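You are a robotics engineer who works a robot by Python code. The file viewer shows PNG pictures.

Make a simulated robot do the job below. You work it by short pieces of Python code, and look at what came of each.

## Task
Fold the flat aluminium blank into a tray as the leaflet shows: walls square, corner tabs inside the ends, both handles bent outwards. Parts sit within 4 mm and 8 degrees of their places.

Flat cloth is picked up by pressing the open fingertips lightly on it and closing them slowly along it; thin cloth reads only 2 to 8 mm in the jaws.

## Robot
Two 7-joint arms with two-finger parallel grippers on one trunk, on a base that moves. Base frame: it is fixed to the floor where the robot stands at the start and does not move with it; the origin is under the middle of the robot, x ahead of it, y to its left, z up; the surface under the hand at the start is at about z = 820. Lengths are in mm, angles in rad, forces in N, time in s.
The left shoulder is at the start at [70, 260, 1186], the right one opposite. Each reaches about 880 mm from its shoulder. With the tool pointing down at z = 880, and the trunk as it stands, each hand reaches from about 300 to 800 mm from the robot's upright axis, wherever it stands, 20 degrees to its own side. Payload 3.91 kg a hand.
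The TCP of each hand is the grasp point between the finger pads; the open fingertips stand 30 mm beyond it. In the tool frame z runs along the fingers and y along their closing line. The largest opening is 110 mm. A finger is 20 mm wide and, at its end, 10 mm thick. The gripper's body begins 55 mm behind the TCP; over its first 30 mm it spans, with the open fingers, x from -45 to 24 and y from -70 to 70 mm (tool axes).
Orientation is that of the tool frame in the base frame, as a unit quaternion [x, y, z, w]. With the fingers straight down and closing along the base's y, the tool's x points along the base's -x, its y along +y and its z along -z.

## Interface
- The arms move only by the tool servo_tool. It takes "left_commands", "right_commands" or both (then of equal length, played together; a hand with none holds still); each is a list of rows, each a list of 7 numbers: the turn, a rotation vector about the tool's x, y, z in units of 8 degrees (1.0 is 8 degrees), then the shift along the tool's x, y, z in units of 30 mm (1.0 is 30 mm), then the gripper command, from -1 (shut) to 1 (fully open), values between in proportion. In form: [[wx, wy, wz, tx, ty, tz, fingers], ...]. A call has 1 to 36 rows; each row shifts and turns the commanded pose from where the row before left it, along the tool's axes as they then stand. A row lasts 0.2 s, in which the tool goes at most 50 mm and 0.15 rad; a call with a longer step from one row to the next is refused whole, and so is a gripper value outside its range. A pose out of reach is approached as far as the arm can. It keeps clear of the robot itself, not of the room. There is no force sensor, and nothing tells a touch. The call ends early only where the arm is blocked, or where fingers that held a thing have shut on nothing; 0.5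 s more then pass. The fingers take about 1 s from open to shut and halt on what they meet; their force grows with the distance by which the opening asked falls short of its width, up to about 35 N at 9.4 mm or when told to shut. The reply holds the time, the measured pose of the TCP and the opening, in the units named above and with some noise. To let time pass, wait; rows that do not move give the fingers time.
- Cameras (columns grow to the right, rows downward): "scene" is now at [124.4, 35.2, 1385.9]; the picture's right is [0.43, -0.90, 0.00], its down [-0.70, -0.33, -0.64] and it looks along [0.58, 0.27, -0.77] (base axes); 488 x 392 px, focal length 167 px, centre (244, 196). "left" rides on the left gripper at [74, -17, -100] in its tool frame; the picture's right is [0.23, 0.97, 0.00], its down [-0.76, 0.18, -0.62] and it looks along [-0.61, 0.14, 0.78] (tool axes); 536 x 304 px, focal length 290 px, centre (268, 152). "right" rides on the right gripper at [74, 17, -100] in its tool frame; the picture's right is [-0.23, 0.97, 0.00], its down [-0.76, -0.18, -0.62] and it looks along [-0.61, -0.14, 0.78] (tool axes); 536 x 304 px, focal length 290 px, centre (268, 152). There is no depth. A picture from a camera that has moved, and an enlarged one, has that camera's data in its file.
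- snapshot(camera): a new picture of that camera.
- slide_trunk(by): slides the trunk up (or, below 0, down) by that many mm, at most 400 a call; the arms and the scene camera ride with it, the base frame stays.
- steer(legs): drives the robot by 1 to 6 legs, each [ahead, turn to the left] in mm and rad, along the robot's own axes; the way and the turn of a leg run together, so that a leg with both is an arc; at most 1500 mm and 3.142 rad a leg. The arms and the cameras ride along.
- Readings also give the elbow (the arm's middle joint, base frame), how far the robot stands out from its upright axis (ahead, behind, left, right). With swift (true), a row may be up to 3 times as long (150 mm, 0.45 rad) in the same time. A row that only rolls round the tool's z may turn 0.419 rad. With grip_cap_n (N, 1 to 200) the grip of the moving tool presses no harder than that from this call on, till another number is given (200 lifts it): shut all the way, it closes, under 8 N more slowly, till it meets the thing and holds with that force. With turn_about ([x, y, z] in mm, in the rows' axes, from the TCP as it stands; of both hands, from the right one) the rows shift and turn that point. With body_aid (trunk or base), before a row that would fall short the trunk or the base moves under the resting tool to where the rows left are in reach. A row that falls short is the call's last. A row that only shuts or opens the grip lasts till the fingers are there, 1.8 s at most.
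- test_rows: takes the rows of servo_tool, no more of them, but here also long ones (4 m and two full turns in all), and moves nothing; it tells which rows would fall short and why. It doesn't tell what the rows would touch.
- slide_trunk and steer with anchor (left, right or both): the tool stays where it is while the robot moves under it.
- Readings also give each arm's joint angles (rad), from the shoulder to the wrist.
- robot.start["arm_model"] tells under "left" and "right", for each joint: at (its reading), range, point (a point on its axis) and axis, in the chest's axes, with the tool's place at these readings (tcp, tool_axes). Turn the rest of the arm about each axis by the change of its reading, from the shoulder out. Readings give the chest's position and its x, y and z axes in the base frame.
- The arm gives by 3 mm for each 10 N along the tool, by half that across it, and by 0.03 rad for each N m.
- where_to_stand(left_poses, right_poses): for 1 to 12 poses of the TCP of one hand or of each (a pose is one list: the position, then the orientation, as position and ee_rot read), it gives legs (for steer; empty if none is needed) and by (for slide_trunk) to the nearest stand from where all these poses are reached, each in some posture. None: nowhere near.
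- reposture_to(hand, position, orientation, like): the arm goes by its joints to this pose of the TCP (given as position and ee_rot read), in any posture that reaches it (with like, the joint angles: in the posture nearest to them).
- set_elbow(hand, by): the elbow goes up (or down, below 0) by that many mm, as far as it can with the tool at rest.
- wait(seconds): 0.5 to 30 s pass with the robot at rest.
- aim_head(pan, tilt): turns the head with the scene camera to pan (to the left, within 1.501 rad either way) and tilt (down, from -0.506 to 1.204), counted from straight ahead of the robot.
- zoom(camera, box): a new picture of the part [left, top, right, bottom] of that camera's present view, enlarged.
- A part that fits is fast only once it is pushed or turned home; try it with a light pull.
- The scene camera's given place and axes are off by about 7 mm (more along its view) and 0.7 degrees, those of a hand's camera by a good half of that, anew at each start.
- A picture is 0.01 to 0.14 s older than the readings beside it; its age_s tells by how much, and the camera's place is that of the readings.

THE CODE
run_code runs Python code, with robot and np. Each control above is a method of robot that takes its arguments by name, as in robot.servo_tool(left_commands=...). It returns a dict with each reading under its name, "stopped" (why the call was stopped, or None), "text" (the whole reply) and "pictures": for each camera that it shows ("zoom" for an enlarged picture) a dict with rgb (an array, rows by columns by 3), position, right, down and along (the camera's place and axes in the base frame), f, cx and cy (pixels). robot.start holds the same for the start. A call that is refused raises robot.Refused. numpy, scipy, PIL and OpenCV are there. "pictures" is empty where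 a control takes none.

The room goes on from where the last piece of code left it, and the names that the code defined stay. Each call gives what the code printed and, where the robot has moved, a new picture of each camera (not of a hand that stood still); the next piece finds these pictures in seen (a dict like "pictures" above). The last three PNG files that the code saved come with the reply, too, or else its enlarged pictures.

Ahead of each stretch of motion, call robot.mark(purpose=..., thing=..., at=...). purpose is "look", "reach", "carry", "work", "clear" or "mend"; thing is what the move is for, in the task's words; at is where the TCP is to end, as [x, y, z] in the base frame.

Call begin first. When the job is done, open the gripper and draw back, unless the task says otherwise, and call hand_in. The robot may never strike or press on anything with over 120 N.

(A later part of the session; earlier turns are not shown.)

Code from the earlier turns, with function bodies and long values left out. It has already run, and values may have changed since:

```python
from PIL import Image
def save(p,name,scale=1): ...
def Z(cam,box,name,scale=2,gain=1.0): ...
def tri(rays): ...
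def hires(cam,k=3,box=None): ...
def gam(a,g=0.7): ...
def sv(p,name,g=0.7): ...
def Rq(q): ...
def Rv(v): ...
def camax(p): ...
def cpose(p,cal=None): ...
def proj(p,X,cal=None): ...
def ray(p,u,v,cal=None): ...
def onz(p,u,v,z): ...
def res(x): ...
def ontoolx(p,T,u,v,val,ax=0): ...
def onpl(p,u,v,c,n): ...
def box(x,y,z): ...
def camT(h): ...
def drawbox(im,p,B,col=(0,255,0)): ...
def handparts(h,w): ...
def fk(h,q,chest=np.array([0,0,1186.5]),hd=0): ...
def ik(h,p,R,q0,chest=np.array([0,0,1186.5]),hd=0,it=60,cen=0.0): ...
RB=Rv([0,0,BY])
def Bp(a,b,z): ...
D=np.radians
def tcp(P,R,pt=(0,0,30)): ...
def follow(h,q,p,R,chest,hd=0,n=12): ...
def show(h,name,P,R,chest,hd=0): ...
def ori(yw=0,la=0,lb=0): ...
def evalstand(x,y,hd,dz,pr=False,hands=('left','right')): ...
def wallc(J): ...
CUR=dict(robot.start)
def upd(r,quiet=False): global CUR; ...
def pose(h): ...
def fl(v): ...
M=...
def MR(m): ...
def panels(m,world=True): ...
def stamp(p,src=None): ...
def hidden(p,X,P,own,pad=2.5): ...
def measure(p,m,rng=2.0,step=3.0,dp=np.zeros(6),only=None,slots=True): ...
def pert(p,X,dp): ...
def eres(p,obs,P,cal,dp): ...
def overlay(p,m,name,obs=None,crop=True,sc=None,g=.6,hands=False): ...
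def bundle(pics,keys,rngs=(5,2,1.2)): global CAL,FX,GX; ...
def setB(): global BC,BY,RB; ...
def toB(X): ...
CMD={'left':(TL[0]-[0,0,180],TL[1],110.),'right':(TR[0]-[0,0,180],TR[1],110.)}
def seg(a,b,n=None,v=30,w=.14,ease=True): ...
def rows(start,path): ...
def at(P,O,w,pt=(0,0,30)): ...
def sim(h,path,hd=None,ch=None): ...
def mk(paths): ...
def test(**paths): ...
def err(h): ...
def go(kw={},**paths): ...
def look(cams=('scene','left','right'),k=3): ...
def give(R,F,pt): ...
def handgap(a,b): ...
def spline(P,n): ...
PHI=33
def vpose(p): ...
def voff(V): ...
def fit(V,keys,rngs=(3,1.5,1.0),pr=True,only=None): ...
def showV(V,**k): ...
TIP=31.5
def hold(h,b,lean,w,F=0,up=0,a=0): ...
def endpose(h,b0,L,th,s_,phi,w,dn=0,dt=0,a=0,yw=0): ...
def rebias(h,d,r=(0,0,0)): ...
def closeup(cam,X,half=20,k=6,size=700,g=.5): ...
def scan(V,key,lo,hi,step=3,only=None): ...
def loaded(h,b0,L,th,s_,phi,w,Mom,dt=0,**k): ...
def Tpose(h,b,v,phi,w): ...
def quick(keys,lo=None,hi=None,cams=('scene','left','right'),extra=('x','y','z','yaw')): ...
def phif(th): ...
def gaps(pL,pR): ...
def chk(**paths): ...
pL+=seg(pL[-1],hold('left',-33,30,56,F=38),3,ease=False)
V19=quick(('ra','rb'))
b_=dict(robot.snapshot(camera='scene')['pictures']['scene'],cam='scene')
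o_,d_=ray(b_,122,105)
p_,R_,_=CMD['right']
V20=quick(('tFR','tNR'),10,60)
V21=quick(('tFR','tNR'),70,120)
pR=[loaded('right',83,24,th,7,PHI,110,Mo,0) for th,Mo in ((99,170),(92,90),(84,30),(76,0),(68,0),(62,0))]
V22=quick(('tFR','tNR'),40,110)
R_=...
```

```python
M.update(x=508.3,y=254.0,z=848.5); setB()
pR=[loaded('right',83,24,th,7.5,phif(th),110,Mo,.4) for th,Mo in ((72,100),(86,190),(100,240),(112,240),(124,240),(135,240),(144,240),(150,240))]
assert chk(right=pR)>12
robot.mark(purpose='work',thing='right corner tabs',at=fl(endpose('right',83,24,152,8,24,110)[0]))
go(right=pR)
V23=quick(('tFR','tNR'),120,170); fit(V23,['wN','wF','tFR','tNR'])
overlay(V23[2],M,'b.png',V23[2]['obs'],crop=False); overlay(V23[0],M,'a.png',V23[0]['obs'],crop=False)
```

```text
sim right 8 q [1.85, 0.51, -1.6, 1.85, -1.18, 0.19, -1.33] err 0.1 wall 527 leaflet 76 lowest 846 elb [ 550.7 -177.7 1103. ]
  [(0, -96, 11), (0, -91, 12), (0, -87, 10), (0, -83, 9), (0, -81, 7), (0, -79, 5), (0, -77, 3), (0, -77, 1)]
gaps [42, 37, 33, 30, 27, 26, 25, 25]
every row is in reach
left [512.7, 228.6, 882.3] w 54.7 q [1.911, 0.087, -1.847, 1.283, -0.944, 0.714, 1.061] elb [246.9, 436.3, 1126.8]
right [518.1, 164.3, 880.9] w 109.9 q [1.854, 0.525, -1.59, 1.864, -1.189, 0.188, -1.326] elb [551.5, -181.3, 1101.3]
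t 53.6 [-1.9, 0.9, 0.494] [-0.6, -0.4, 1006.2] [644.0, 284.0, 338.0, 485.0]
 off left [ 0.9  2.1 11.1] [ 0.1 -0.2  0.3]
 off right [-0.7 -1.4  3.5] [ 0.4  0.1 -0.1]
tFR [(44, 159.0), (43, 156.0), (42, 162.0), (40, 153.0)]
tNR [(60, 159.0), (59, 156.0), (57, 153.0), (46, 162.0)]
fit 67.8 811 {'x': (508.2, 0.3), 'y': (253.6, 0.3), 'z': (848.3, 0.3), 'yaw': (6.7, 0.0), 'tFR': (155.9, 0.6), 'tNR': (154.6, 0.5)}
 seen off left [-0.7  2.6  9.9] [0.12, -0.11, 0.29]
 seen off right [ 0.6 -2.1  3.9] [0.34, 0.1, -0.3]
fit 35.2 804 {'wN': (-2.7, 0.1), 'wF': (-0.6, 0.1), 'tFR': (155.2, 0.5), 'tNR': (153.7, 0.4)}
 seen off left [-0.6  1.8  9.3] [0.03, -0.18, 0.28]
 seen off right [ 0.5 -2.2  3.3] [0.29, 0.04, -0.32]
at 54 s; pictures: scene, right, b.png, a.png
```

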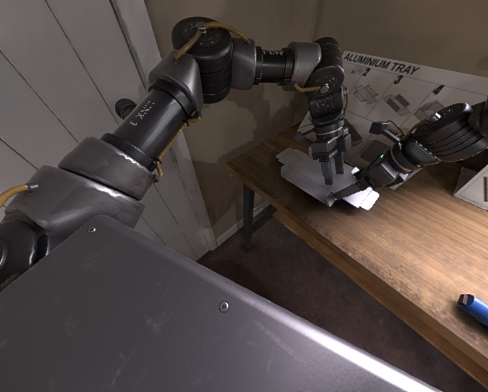

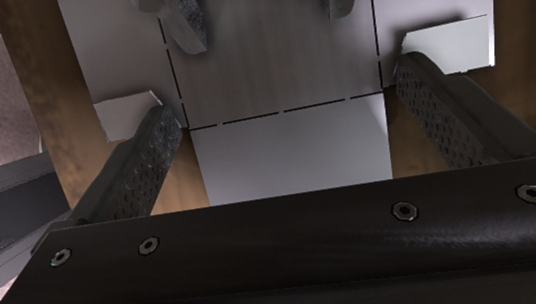

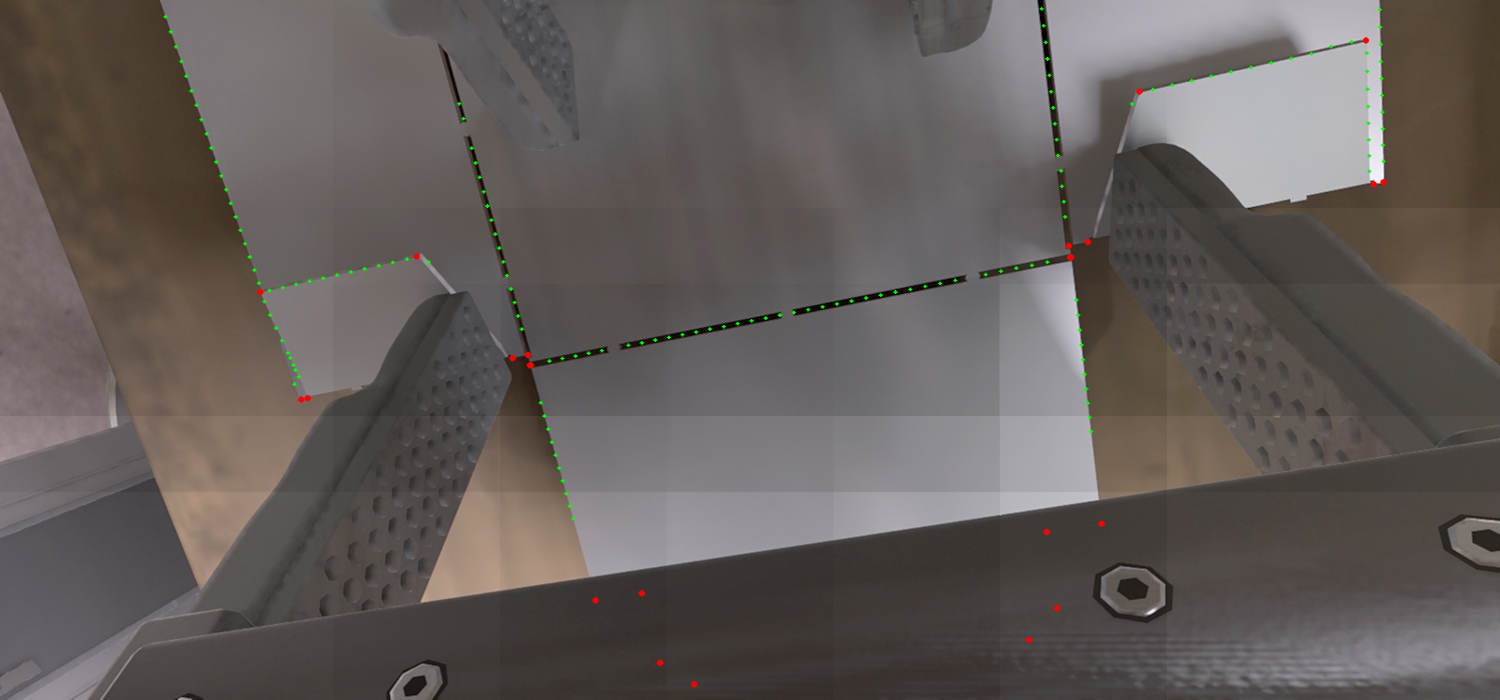

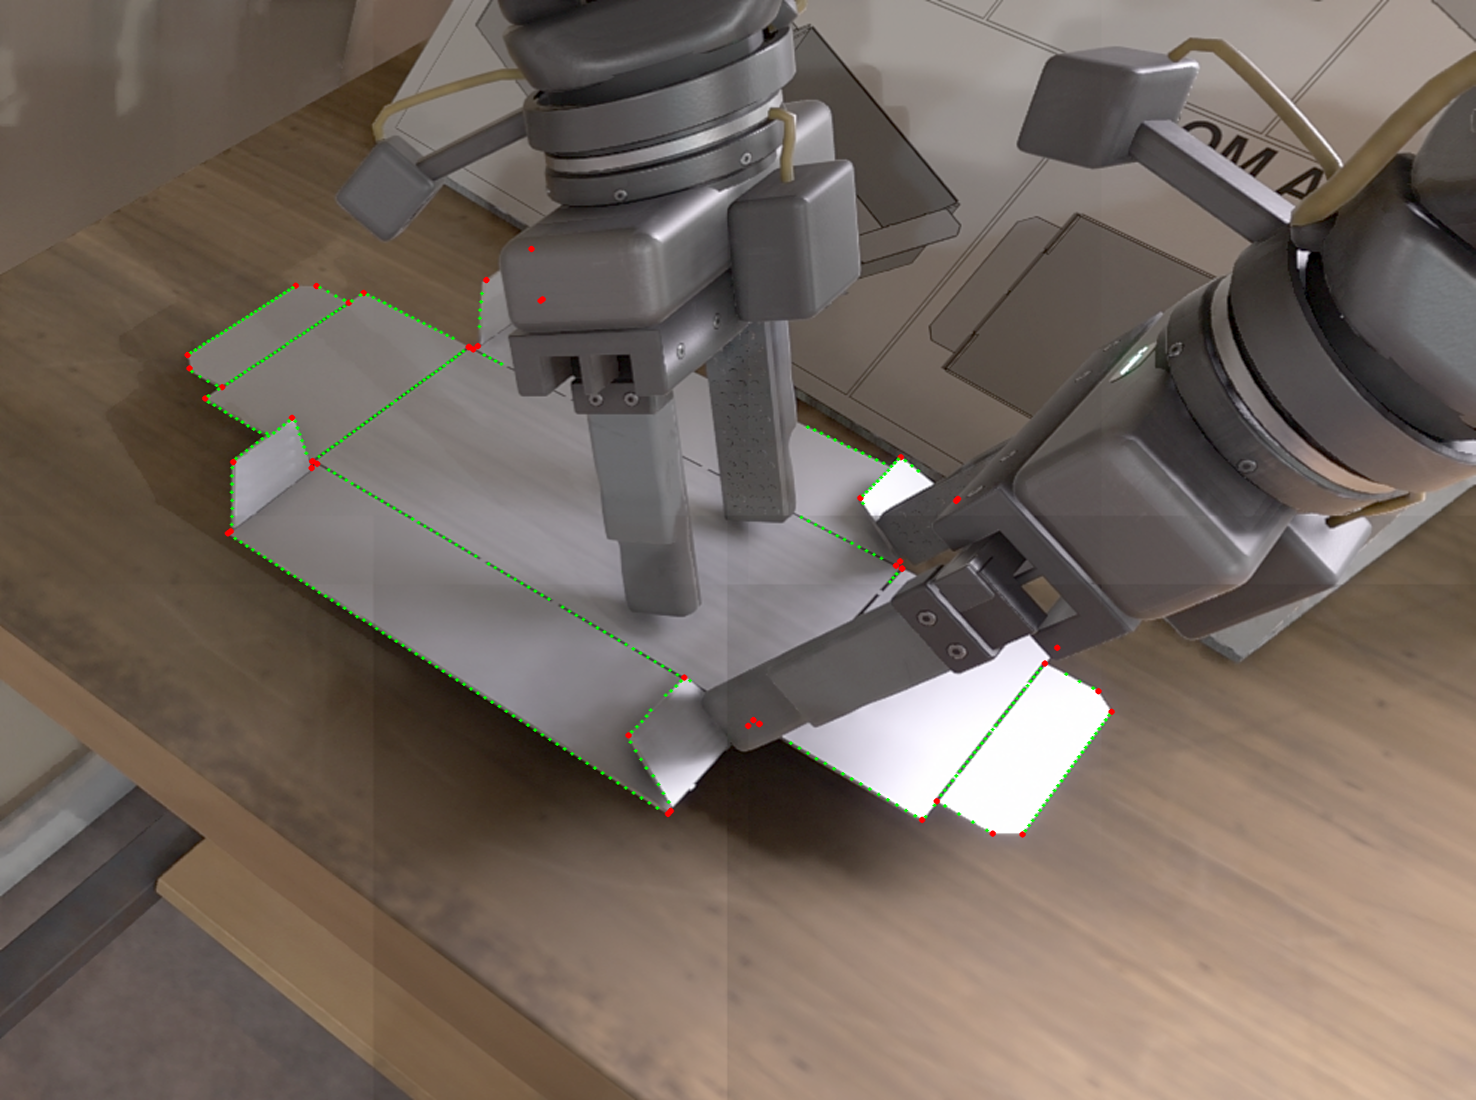

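```python
pR=[Tpose('right',71,13,25,110),Tpose('right',77,21,26,110),Tpose('right',84,29,27,110),Tpose('right',88,40,28,110)]
robot.mark(purpose='clear',thing='right corner tabs',at=fl(pR[-1][0]))
go(right=pR)
V24=quick(('tFR','tNR'),50,160); fit(V24,['wN','wF','tFR','tNR','tNL'])
overlay(V24[2],M,'b.png',V24[2]['obs'],crop=False); overlay(V24[0],M,'a.png',V24[0]['obs'],crop=False)
```

```text
left [512.6, 228.6, 882.3] w 54.7 q [1.911, 0.089, -1.845, 1.285, -0.944, 0.712, 1.063] elb [246.9, 436.3, 1126.8]
right [521.2, 142.7, 913.0] w 110.0 q [1.885, 0.618, -1.538, 1.925, -1.183, 0.23, -1.323] elb [549.7, -215.6, 1110.7]
t 54.7 [-1.9, 0.9, 0.494] [-0.3, 0.1, 1006.2] [644.0, 284.0, 339.0, 518.0]
 off left [ 0.8  2.1 11.1] [ 0.  -0.1  0.3]
 off right [-0.2 -0.4  1.4] [ 0.2  0.4 -0.2]
tFR [(34, 80.0), (33, 83.0), (33, 77.0), (32, 74.0)]
tNR [(55, 77.0), (53, 80.0), (53, 74.0), (49, 83.0)]
fit 41.2 883 {'x': (508.5, 0.3), 'y': (254.2, 0.3), 'z': (848.4, 0.3), 'yaw': (6.7, 0.0), 'tFR': (76.3, 0.4), 'tNR': (76.5, 0.4)}
 seen off left [-0.1  2.5  9.4] [-0.1, -0.09, 0.27]
 seen off right [ 1.   0.1 -0. ] [0.08, 0.27, -0.34]
fit 41.5 882 {'wN': (-2.6, 0.1), 'wF': (-0.6, 0.1), 'tFR': (76.3, 0.4), 'tNR': (76.5, 0.4), 'tNL': (70.0, 0.8)}
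 seen off left [-0.1  2.5  9.5] [-0.09, -0.08, 0.27]
 seen off right [ 1.   0.1 -0. ] [0.09, 0.27, -0.34]
at 56 s; pictures: scene, right, b.png, a.png
```

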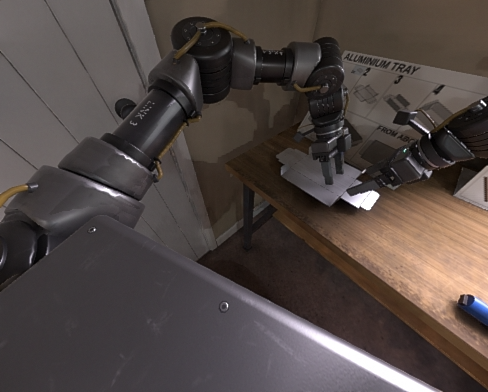

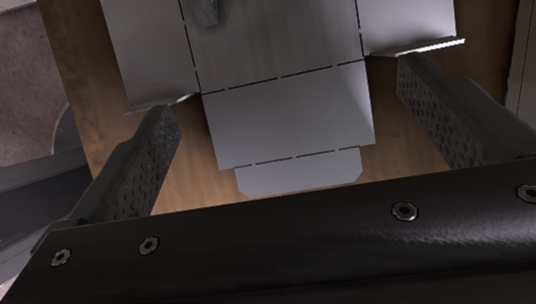

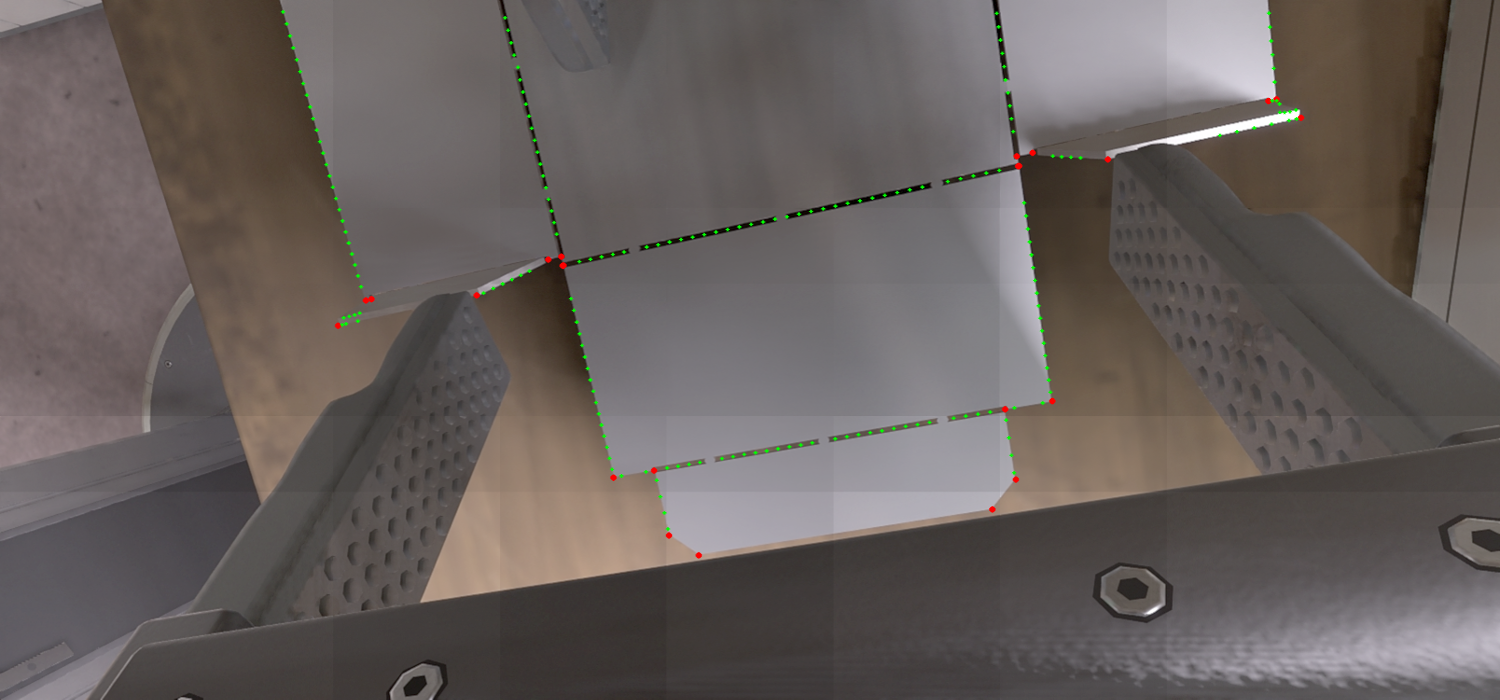

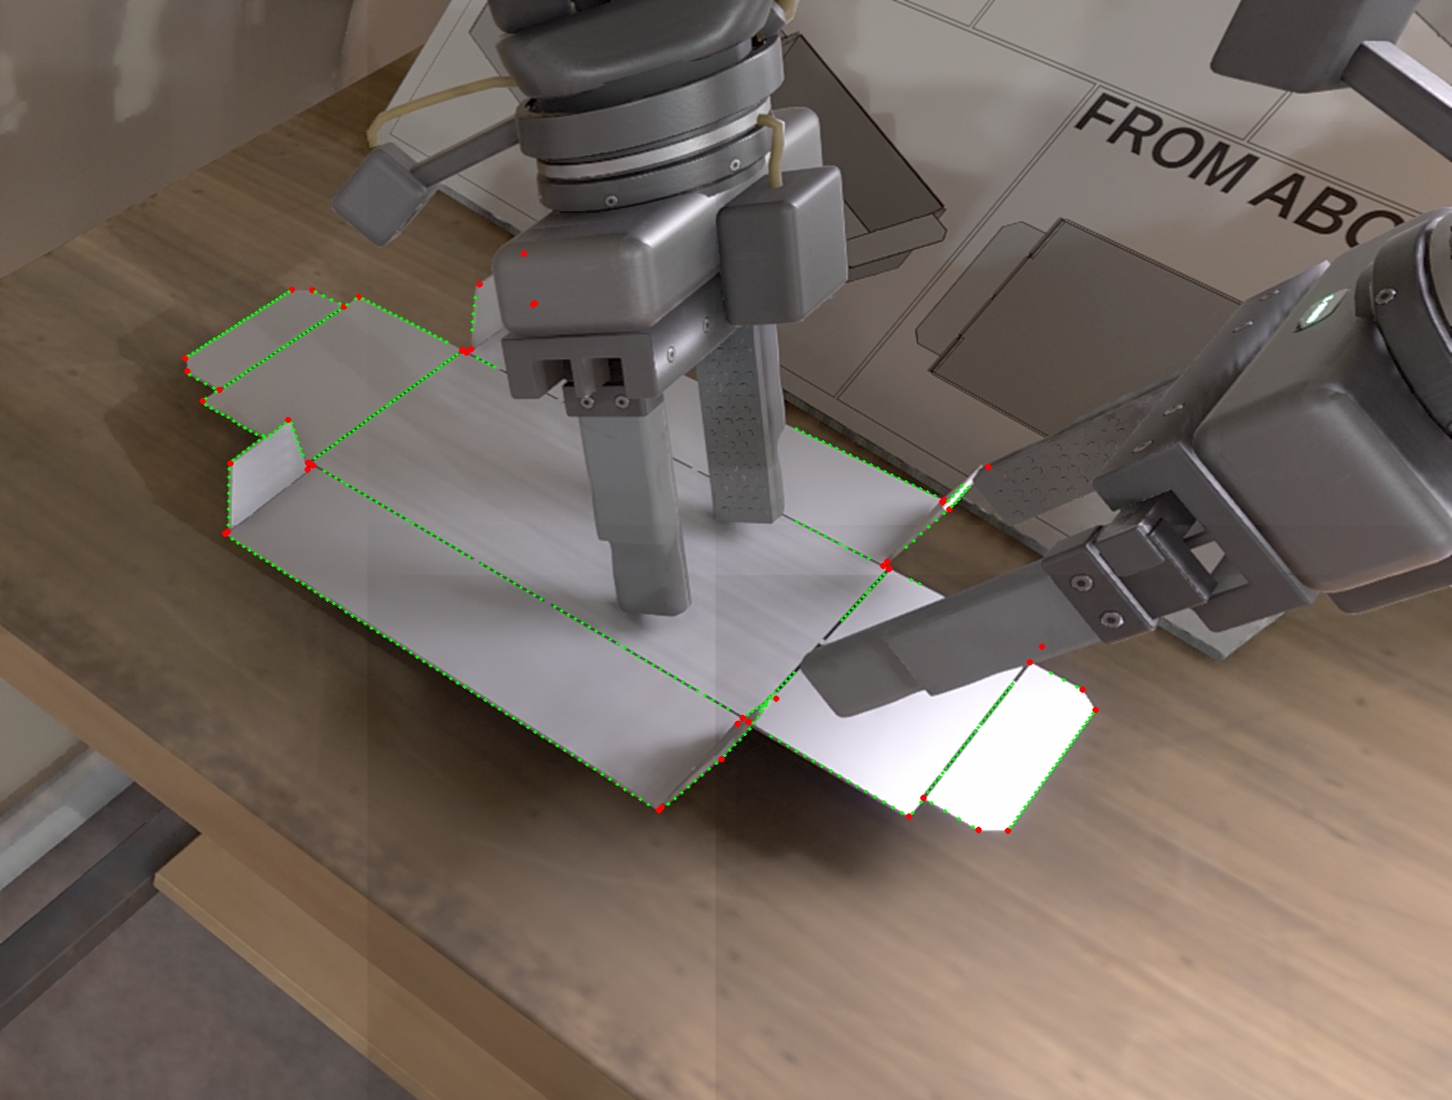

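```python
def handparts(h,w):
    cp,cA=camT(h); P={}
    for sg,n in ((1,'p'),(-1,'m')):
        P['tip'+n]=box((-10,10),(sg*w/2,sg*(w/2+10)),(0,31))
        P['fin'+n]=box((-10.5,10.5),(sg*w/2,sg*(w/2+15)),(-70,1))
    P['rail']=box((-23,23),(-54,54),(-75,-55))
    P['house']=box((-24,24),(-56,56),(-105,-72))
    P['bump']=box((-45,-20),(-23,23),(-110,-68))
    P['cam']=box((-14,14),(-14,14),(-26,0))@cA.T+cp
    P['cable']=box((40,92),(-22,22),(-150,-120))
    P['flange']=box((-38,38),(-38,38),(-150,-105))
    P['wrist']=box((-42,42),(-42,42),(-230,-150))
    return P
def wallpose(h,sa,b,th,s_,phi,lb,w,dn=0,dt=0,Mom=0,L=50.2):
    f=np.array([np.sin(D(phi)),np.cos(D(phi))]); n=np.array([-f[1],f[0]])
    e=np.array([np.cos(D(th)),np.sin(D(th))]); tg=np.array([-e[1],e[0]]); ph1=th<90-phi
    T=(L*e-s_*f if ph1 else (L-s_)*e)+dn*n+(dt-.75)*tg
    pt=np.array([-10 if lb<0 else 10,sa*w/2,TIP]); p,R,w=at((sa*(50+T[0]),b,T[1]-.6),(-90,sa*phi,lb),w,pt)
    F=Mom/(L if ph1 else L-s_)
    return (p+give(R,(sa*tg[0]*F,0,tg[1]*F),pt-[0,0,s_*ph1]),R,w)
def sheetgap(h,path,m=None,skip=()):
    from scipy.spatial import cKDTree
    g=np.linspace(0,1,9); U=np.array([[i,j,k] for i in g for j in g for k in g if min(i,j,k)==0 or max(i,j,k)==1]); out=[]
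    for ii,(p,R,w) in enumerate(path):
        mm=m[ii] if isinstance(m,list) else (m or M); pts=[];nm=[]
        for n,V in panels(mm).items():
            Q=V if len(V)==4 else np.array([V[0],V[0]+(V[2]+V[3]-V[0]-V[5])/2,V[5]+(V[2]+V[3]-V[0]-V[5])/2,V[5]])
            a_,b_=np.meshgrid(np.linspace(0,1,int(np.linalg.norm(Q[1]-Q[0])/2)+2),np.linspace(0,1,int(np.linalg.norm(Q[3]-Q[0])/2)+2)); a_=a_.reshape(-1,1);b_=b_.reshape(-1,1)
            X=(Q[0]*(1-a_)+Q[1]*a_)*(1-b_)+(Q[3]*(1-a_)+Q[2]*a_)*b_; pts.append(X); nm+=[n]*len(X)
        X=(np.vstack(pts)-p)@R; best=(999,'','')
        for n,B in handparts(h,w).items():
            if n in skip: continue
            d=np.linalg.norm(np.maximum(0,np.maximum(B.min(0)-X,X-B.max(0))),axis=1); k=d.argmin()
            if d[k]<best[0]: best=(round(d[k]),n,nm[k])
        out.append('%d %s/%s'%best)
    return out
M.update(x=508.5,y=254.1,z=848.5); setB(); rebias('right',(.4,-.1,.5),(.13,.25,-.27))
WB=-48; WW=38; LB=-28; PW=32; SW=14
w0=wallpose('right',-1,WB,-2.6,SW+1,PW,LB,WW,-3); w1=wallpose('right',-1,WB,-2.6,-14,PW,LB,WW,-4); w1=(w1[0]+RB@[0,-6,0],w1[1],WW)
c1=wallpose('right',-1,WB-12,-2.6,-50,PW,LB,WW,10)
pR=spline([CMD['right'],Tpose('right',82,58,28,WW),c1,w1],10)[:-1]+seg(w1,w0,3,ease=False)
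chk(right=pR); print(sheetgap('right',pR))
ths=(10,30,50,60,75,90,98)
pw=[wallpose('right',-1,WB,th,SW,PW,LB,WW) for th in ths]; ms=[dict(M,wN=th) for th in ths]
print(gaps([pose('left')+(55,)],pw)); print(sheetgap('right',pw,ms,skip=('tipm',))); print(sheetgap('left',[pose('left')+(55,)]*7,ms,skip=('tipm','tipp')))
```

```text
sim right 12 q [1.98, 0.14, -1.7, 2.37, -1.42, -0.47, -0.64] err 0.1 wall 502 leaflet 97 lowest 826 elb [ 503.   -50.6 1153.3]
  [(-1, -96, 40), (-5, -93, 43), (-16, -88, 47), (-32, -81, 49), (-51, -72, 49), (-71, -63, 47), (-86, -55, 41), (-95, -50, 34), (-98, -47, 27), (-93, -44, 13), (-87, -42, 5), (-82, -40, -3)]
gaps [49, 48, 45, 41, 34, 27, 27, 32, 33, 28, 23, 18]
every row is in reach
['17 tipp/tFR', '18 tipm/tNR', '17 tipm/tNR', '14 tipm/tNR', '15 tipm/tNR', '20 tipm/tNR', '26 tipm/tNR', '24 tipm/wN', '18 tipm/wN', '6 tipm/wN', '4 tipm/wN', '3 tipp/wN']
[16, 9, 7, 7, 8, 9, 8]
['12 finm/wN', '12 finm/wN', '12 finm/wN', '12 finm/wN', '14 finm/wN', '17 finm/wN', '19 finm/wN']
['28 finm/base', '28 finm/base', '24 finm/wN', '21 finm/wN', '15 finm/wN', '8 finm/wN', '1 finm/wN']
at 56 s; pictures: scene
```

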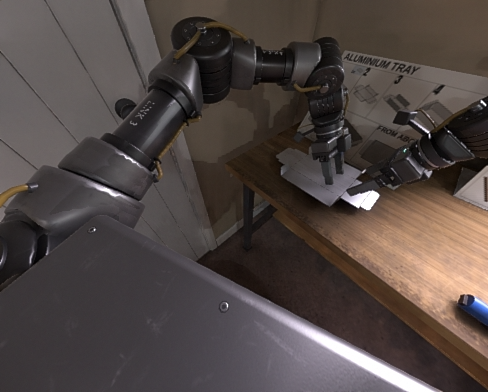

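```python
WB=-40; WW=42; SW=13; PW=30
w0=wallpose('right',-1,WB,-2.6,SW+1,PW,LB,WW,-3); w1=wallpose('right',-1,WB-6,-2.6,-14,PW,LB,WW,-4)
c1=wallpose('right',-1,WB-14,-2.6,-50,PW,LB,WW,10)
pR=spline([CMD['right'],Tpose('right',82,58,28,WW),c1,w1],10)[:-1]+seg(w1,w0,3,ease=False)
HB=-8; HW=50
pL=[hold('left',-33,30,56,F=15),hold('left',-33,30,56,up=2),hold('left',-30,30,56,up=8),hold('left',-20,30,HW,up=10),hold('left',-10,30,HW,up=8),hold('left',HB,30,HW,up=4),hold('left',HB,30,HW,up=1)]+[hold('left',HB,30,HW,F=F) for F in (8,22,34,44)]
assert chk(left=pL,right=pR)>20; print(sheetgap('right',pR))
pw=[wallpose('right',-1,WB,th,SW,PW,LB,WW) for th in ths]
print(gaps([hold('left',HB,30,HW)],pw)); print(sheetgap('right',pw,ms,skip=('tipm',))); print(sheetgap('left',[hold('left',HB,30,HW)]*7,ms,skip=('tipm','tipp')))
robot.mark(purpose='reach',thing='near long wall',at=fl(pR[-1][0]))
go(left=pL,right=pR)
V25=quick(('wN','wF','tNR','tFR','ra','rb')); showV(V25)
```

```text
sim left 11 q [1.9, 0.14, -1.87, 1.3, -0.94, 0.71, 1.03] err 0.1 wall 106 leaflet 107 lowest 838 elb [ 246.1  452.6 1119.6]
  [(0, -42, 3), (0, -41, 9), (0, -38, 15), (0, -28, 17), (0, -18, 15), (0, -16, 11), (0, -16, 8), (0, -16, 5), (0, -17, 1), (0, -18, -2), (0, -18, -5)]
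sim right 12 q [1.97, 0.16, -1.68, 2.32, -1.39, -0.44, -0.71] err 0.1 wall 496 leaflet 97 lowest 827 elb [ 507.1  -55.9 1149.6]
  [(-1, -96, 40), (-5, -93, 43), (-15, -87, 47), (-31, -79, 49), (-50, -68, 50), (-68, -58, 47), (-83, -49, 42), (-92, -43, 35), (-95, -39, 28), (-90, -36, 14), (-85, -34, 6), (-81, -32, -2)]
gaps [51, 47, 43, 49, 49, 43, 40, 40, 39, 30, 24, 20]
every row is in reach
Traceback (most recent call last):
  File "code48", line 7, in <module>
    assert chk(left=pL,right=pR)>20; print(sheetgap('right',pR))
           ^^^^^^^^^^^^^^^^^^^^^^^^
AssertionError
at 56 s; pictures: scene
```

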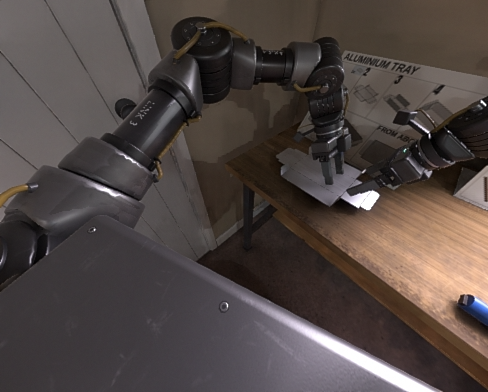

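```python
WB=-45
w0=wallpose('right',-1,WB,-2.6,SW+1,PW,LB,WW,-3); w1=wallpose('right',-1,WB-6,-2.6,-14,PW,LB,WW,-4)
c1=wallpose('right',-1,WB-12,-2.6,-50,PW,LB,WW,10)
pR=spline([CMD['right'],Tpose('right',82,58,28,WW),c1,w1],10)[:-1]+seg(w1,w0,3,ease=False)
assert chk(left=pL,right=pR)>15; print(sheetgap('right',pR))
pw=[wallpose('right',-1,WB,th,SW,PW,LB,WW) for th in ths]
print(gaps([hold('left',HB,30,HW)],pw)); print(sheetgap('right',pw,ms,skip=('tipm',))); print(sheetgap('left',[hold('left',HB,30,HW)]*7,ms,skip=('tipm','tipp')))
robot.mark(purpose='reach',thing='near long wall',at=fl(pR[-1][0]))
go(left=pL,right=pR)
V25=quick(('wN','wF','tNR','tFR','ra','rb')); showV(V25)
```

```text
sim left 11 q [1.9, 0.14, -1.87, 1.3, -0.94, 0.71, 1.03] err 0.1 wall 106 leaflet 107 lowest 838 elb [ 246.1  452.6 1119.6]
  [(0, -42, 3), (0, -41, 9), (0, -38, 15), (0, -28, 17), (0, -18, 15), (0, -16, 11), (0, -16, 8), (0, -16, 5), (0, -17, 1), (0, -18, -2), (0, -18, -5)]
sim right 12 q [1.97, 0.17, -1.68, 2.34, -1.39, -0.44, -0.7] err 0.1 wall 501 leaflet 97 lowest 827 elb [ 508.4  -59.4 1149.9]
  [(-1, -96, 40), (-5, -93, 43), (-15, -88, 47), (-31, -80, 49), (-50, -70, 50), (-68, -61, 47), (-83, -53, 42), (-92, -47, 35), (-95, -44, 28), (-90, -41, 14), (-85, -39, 6), (-81, -37, -2)]
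gaps [51, 47, 44, 50, 50, 46, 43, 42, 41, 32, 27, 23]
every row is in reach
['17 tipp/tFR', '18 tipm/tNR', '17 tipm/tNR', '15 tipm/tNR', '17 tipm/tNR', '22 tipm/tNR', '28 tipm/wN', '24 tipm/wN', '18 tipm/wN', '6 tipm/wN', '4 tipm/wN', '4 tipm/wN']
[22, 21, 25, 27, 29, 25, 22]
['13 finm/wN', '13 finm/wN', '13 finm/wN', '13 finm/wN', '15 finm/wN', '17 finm/wN', '19 finm/wN']
['27 finm/base', '27 finm/base', '25 finm/wN', '22 finm/wN', '17 finm/wN', '10 finm/wN', '3 finm/wN']
left [508.5, 252.4, 881.7] w 49.4 q [1.925, 0.127, -1.885, 1.292, -0.922, 0.744, 1.037] elb [244.3, 448.8, 1126.9]
right [421.1, 191.9, 868.2] w 42.6 q [2.082, 0.15, -1.838, 2.344, -1.211, -0.452, -0.7] elb [492.5, -60.0, 1183.7]
t 58.6 [-1.9, 0.9, 0.494] [-0.6, 0.1, 1006.0] [653.0, 284.0, 356.0, 366.0]
 off left [-0.2  1.5 12.1] [-0.  -0.2  0.2]
 off right [-0.3 -0.6 -1.7] [-0.1 -0.1  0.4]
fit 19.1 577 {'x': (508.4, 0.4), 'y': (253.7, 0.4), 'z': (848.7, 0.4), 'yaw': (6.8, 0.1), 'wN': (-2.6, 0.2), 'wF': (-0.6, 0.2), 'tNR': (69.0, 7.7), 'tFR': (79.5, 0.9), 'ra': (-0.0, 0.1), 'rb': (-0.0, 0.1)}
 seen off left [-0.5  2.4 11.3] [-0.22, -0.25, 0.29]
 seen off right [-2.  -0.3 -1.5] [0.03, -0.08, 0.24]
at 59 s; pictures: scene, right, left, a.png, b.png, c.png
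```

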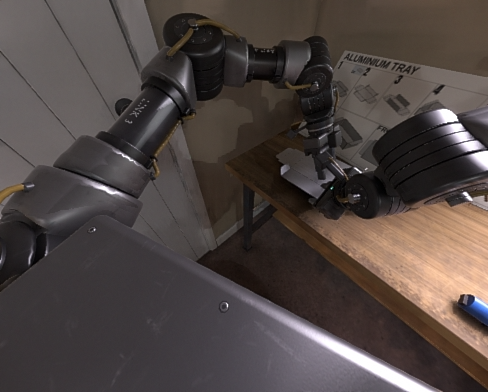

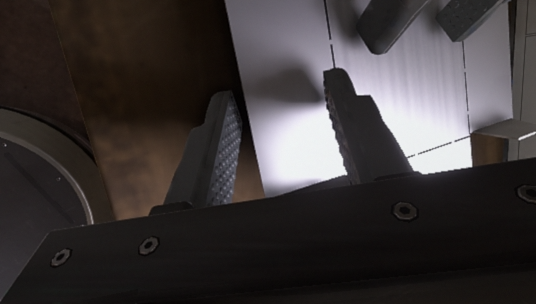

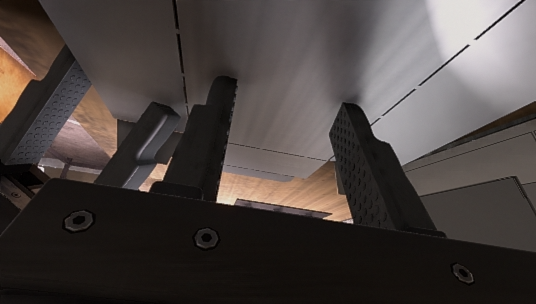

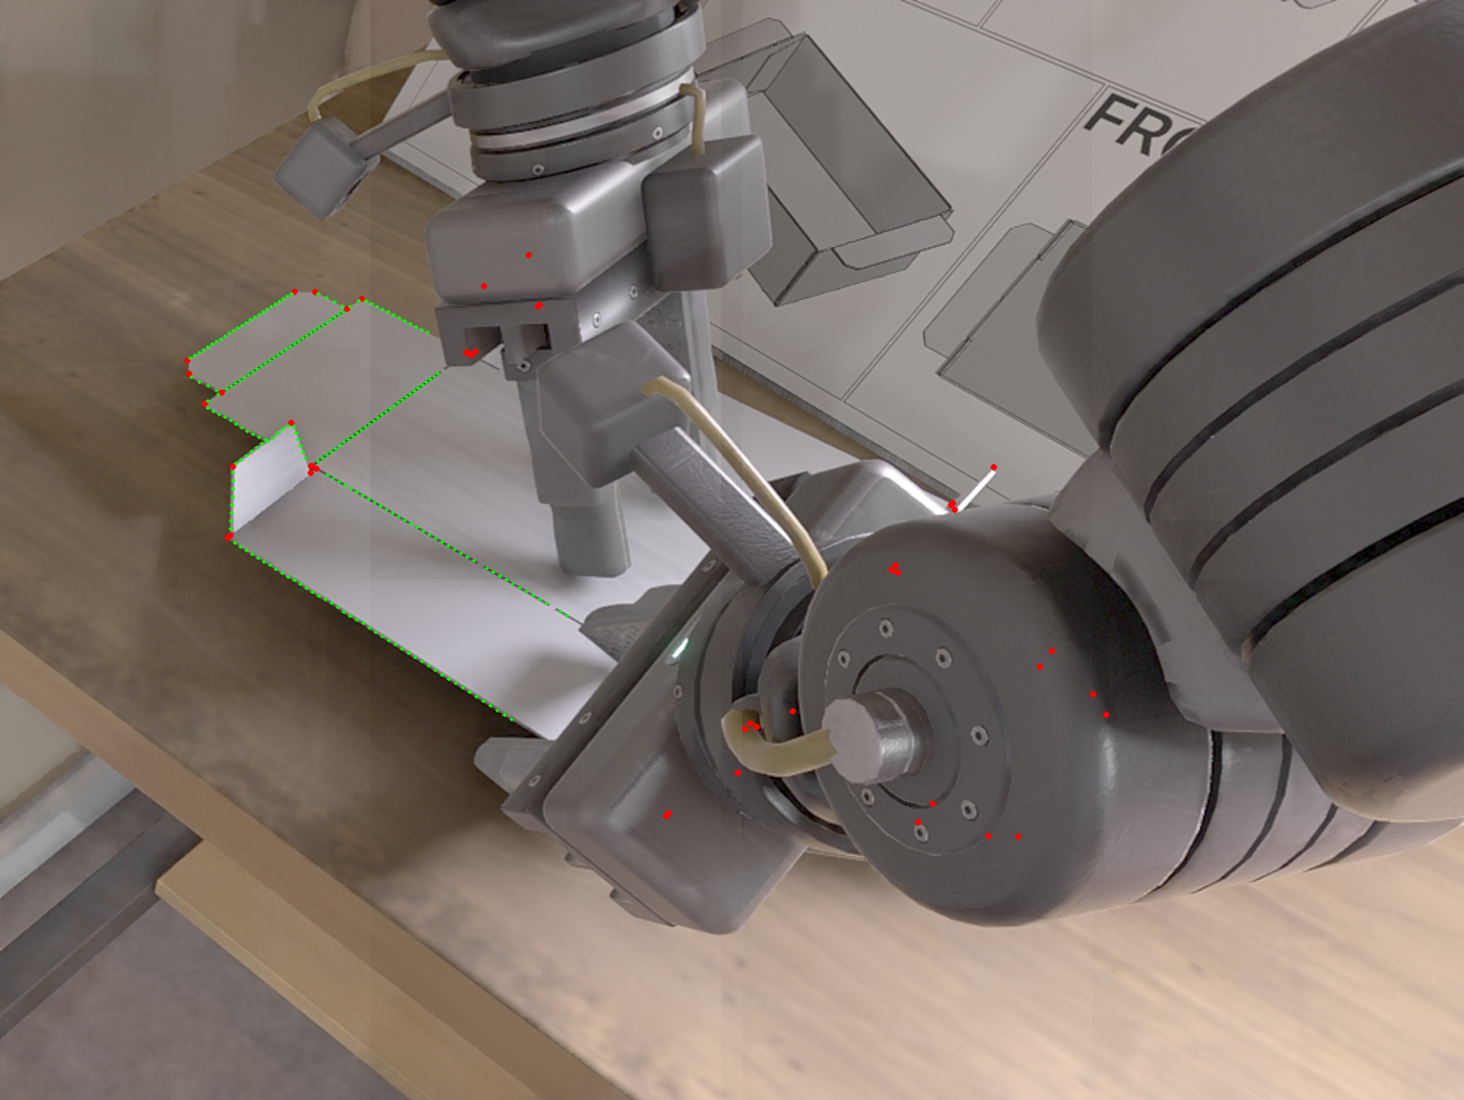

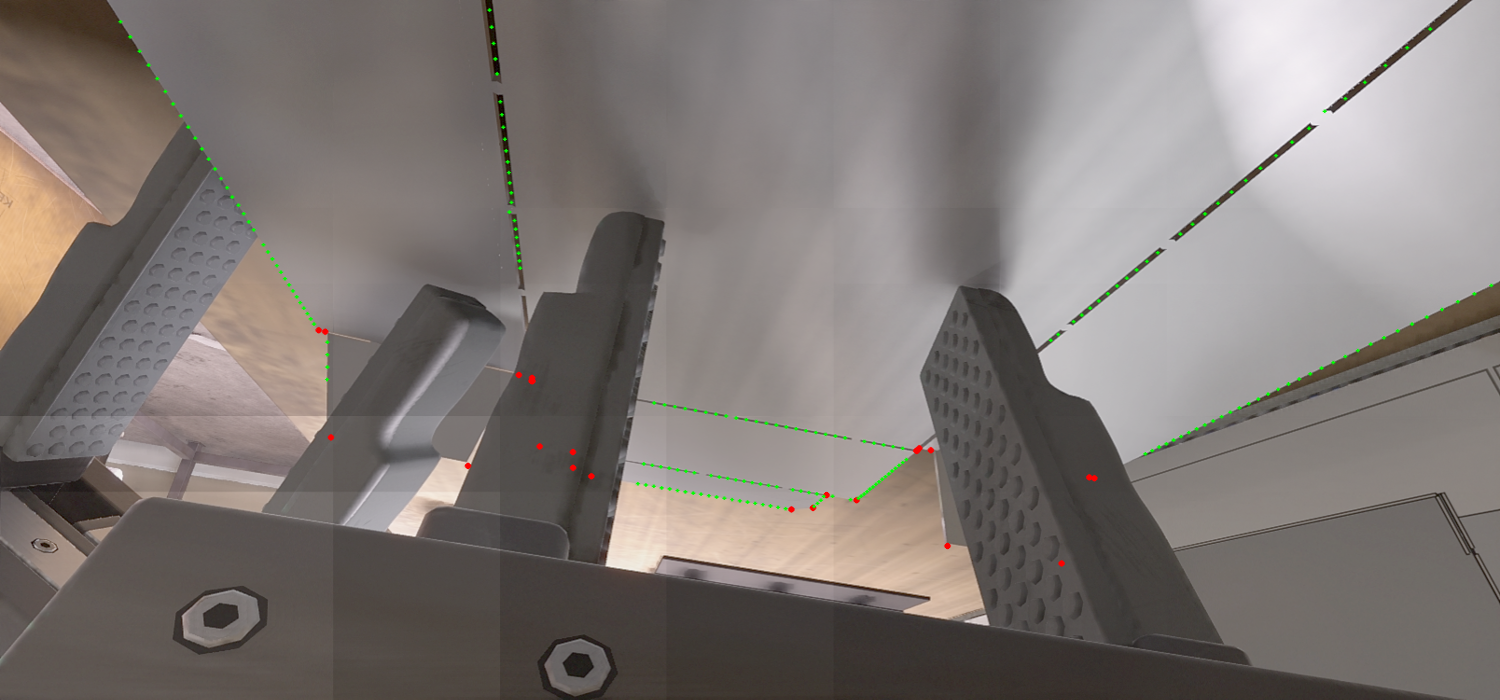

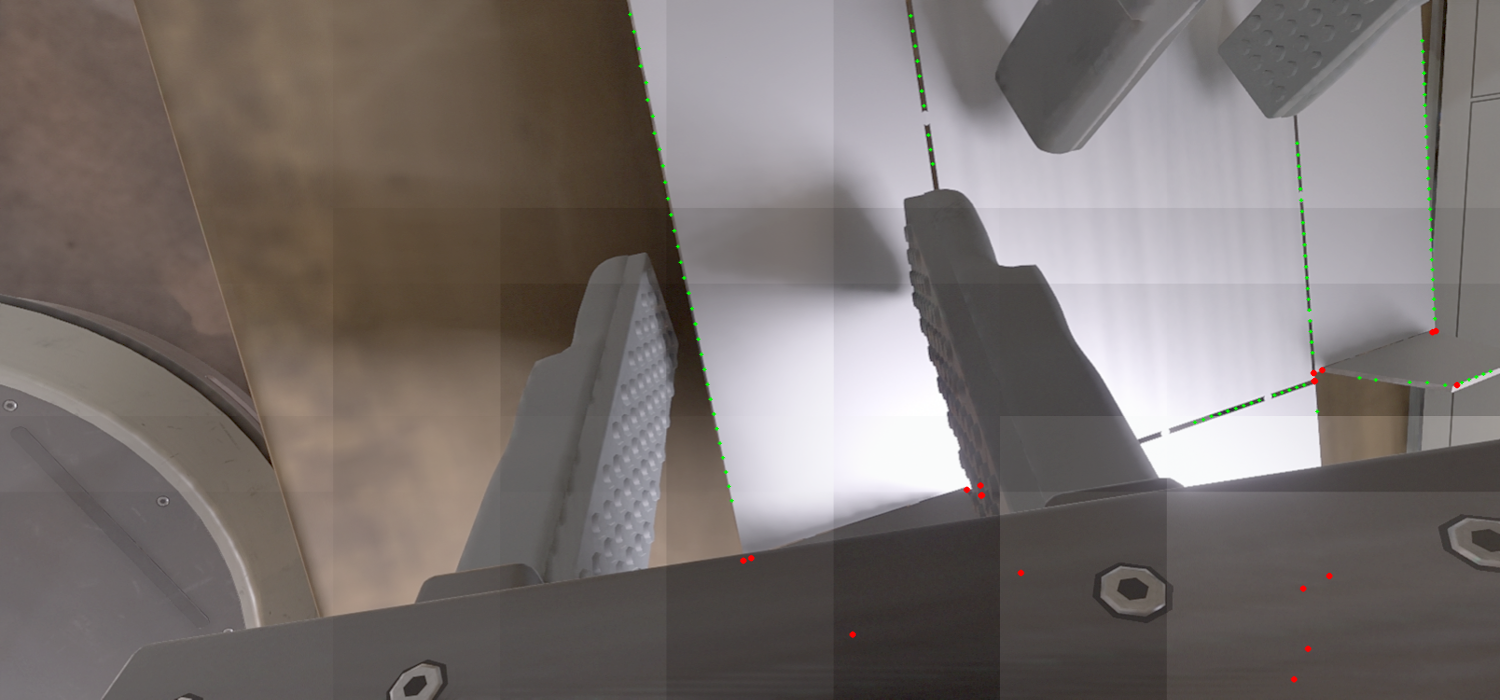

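```python
M.update(x=508.5,y=254.0,z=848.5,yaw=6.7,ra=0.,rb=0.,tNR=78.,tFR=78.); setB(); rebias('right',(-1.2,-.4,-1.2),(0,-.1,.3))
def wp(sa,th,dn=0,dt=0,Mom=0,s_=None): return wallpose('right',sa,WB,th,s_ or SW,PW,LB,WW,dn,dt,Mom)
pR=[wp(-1,-2.6,.5,s_=14),wp(-1,-1,1.2,Mom=300,s_=14),wp(-1,3,1.2,Mom=500,s_=13.5)]+[wp(-1,th,1,Mom=550) for th in (10,18,27,36)]
assert chk(right=pR+[wp(-1,th,0,Mom=550) for th in (50,65,80,95)])>12
robot.mark(purpose='work',thing='near long wall',at=fl(wp(-1,93)[0]))
go(right=pR)
V26=quick(('wN',),10,50,extra=('x','y','z','yaw','ra','rb')); showV(V26)
```

```text
sim right 11 q [2.13, 0.3, -1.77, 2.19, -1.16, -0.28, -0.99] err 0.0 wall 500 leaflet 170 lowest 828 elb [ 502.9 -118.  1197.2]
  [(-78, -37, 0), (-77, -37, 3), (-78, -37, 8), (-77, -37, 15), (-75, -37, 21), (-72, -37, 29), (-68, -37, 35), (-60, -37, 43), (-49, -37, 49), (-39, -37, 51), (-29, -36, 51)]
gaps [18, 19, 20, 21, 20, 21, 23, 24, 27, 26, 19]
every row is in reach
left [508.5, 252.3, 881.7] w 49.4 q [1.923, 0.127, -1.885, 1.29, -0.922, 0.744, 1.037] elb [244.3, 448.8, 1126.9]
right [431.7, 194.8, 906.8] w 43.5 q [2.142, 0.211, -1.777, 2.299, -1.203, -0.328, -0.784] elb [490.2, -83.1, 1203.9]
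t 60.3 [-1.9, 0.9, 0.494] [-0.9, 0.0, 1006.0] [653.0, 284.0, 356.0, 385.0]
 off left [-0.2  1.4 12.1] [-0.  -0.2  0.2]
 off right [-2.2  1.4  0.4] [-0.3  0.2  0.1]
wN [(82, 31.0), (76, 34.0), (61, 43.0), (58, 40.0)]
fit 20.2 496 {'x': (508.5, 0.4), 'y': (253.7, 0.3), 'z': (848.3, 0.3), 'yaw': (6.8, 0.1), 'ra': (0.0, 0.1), 'rb': (-0.1, 0.1), 'wN': (32.2, 0.2)}
 seen off left [-0.4  2.9 11.1] [-0.16, -0.24, 0.28]
 seen off right [-3.5  0.6 -1.1] [-0.24, 0.21, -0.04]
at 60 s; pictures: scene, right, a.png, b.png, c.png
```

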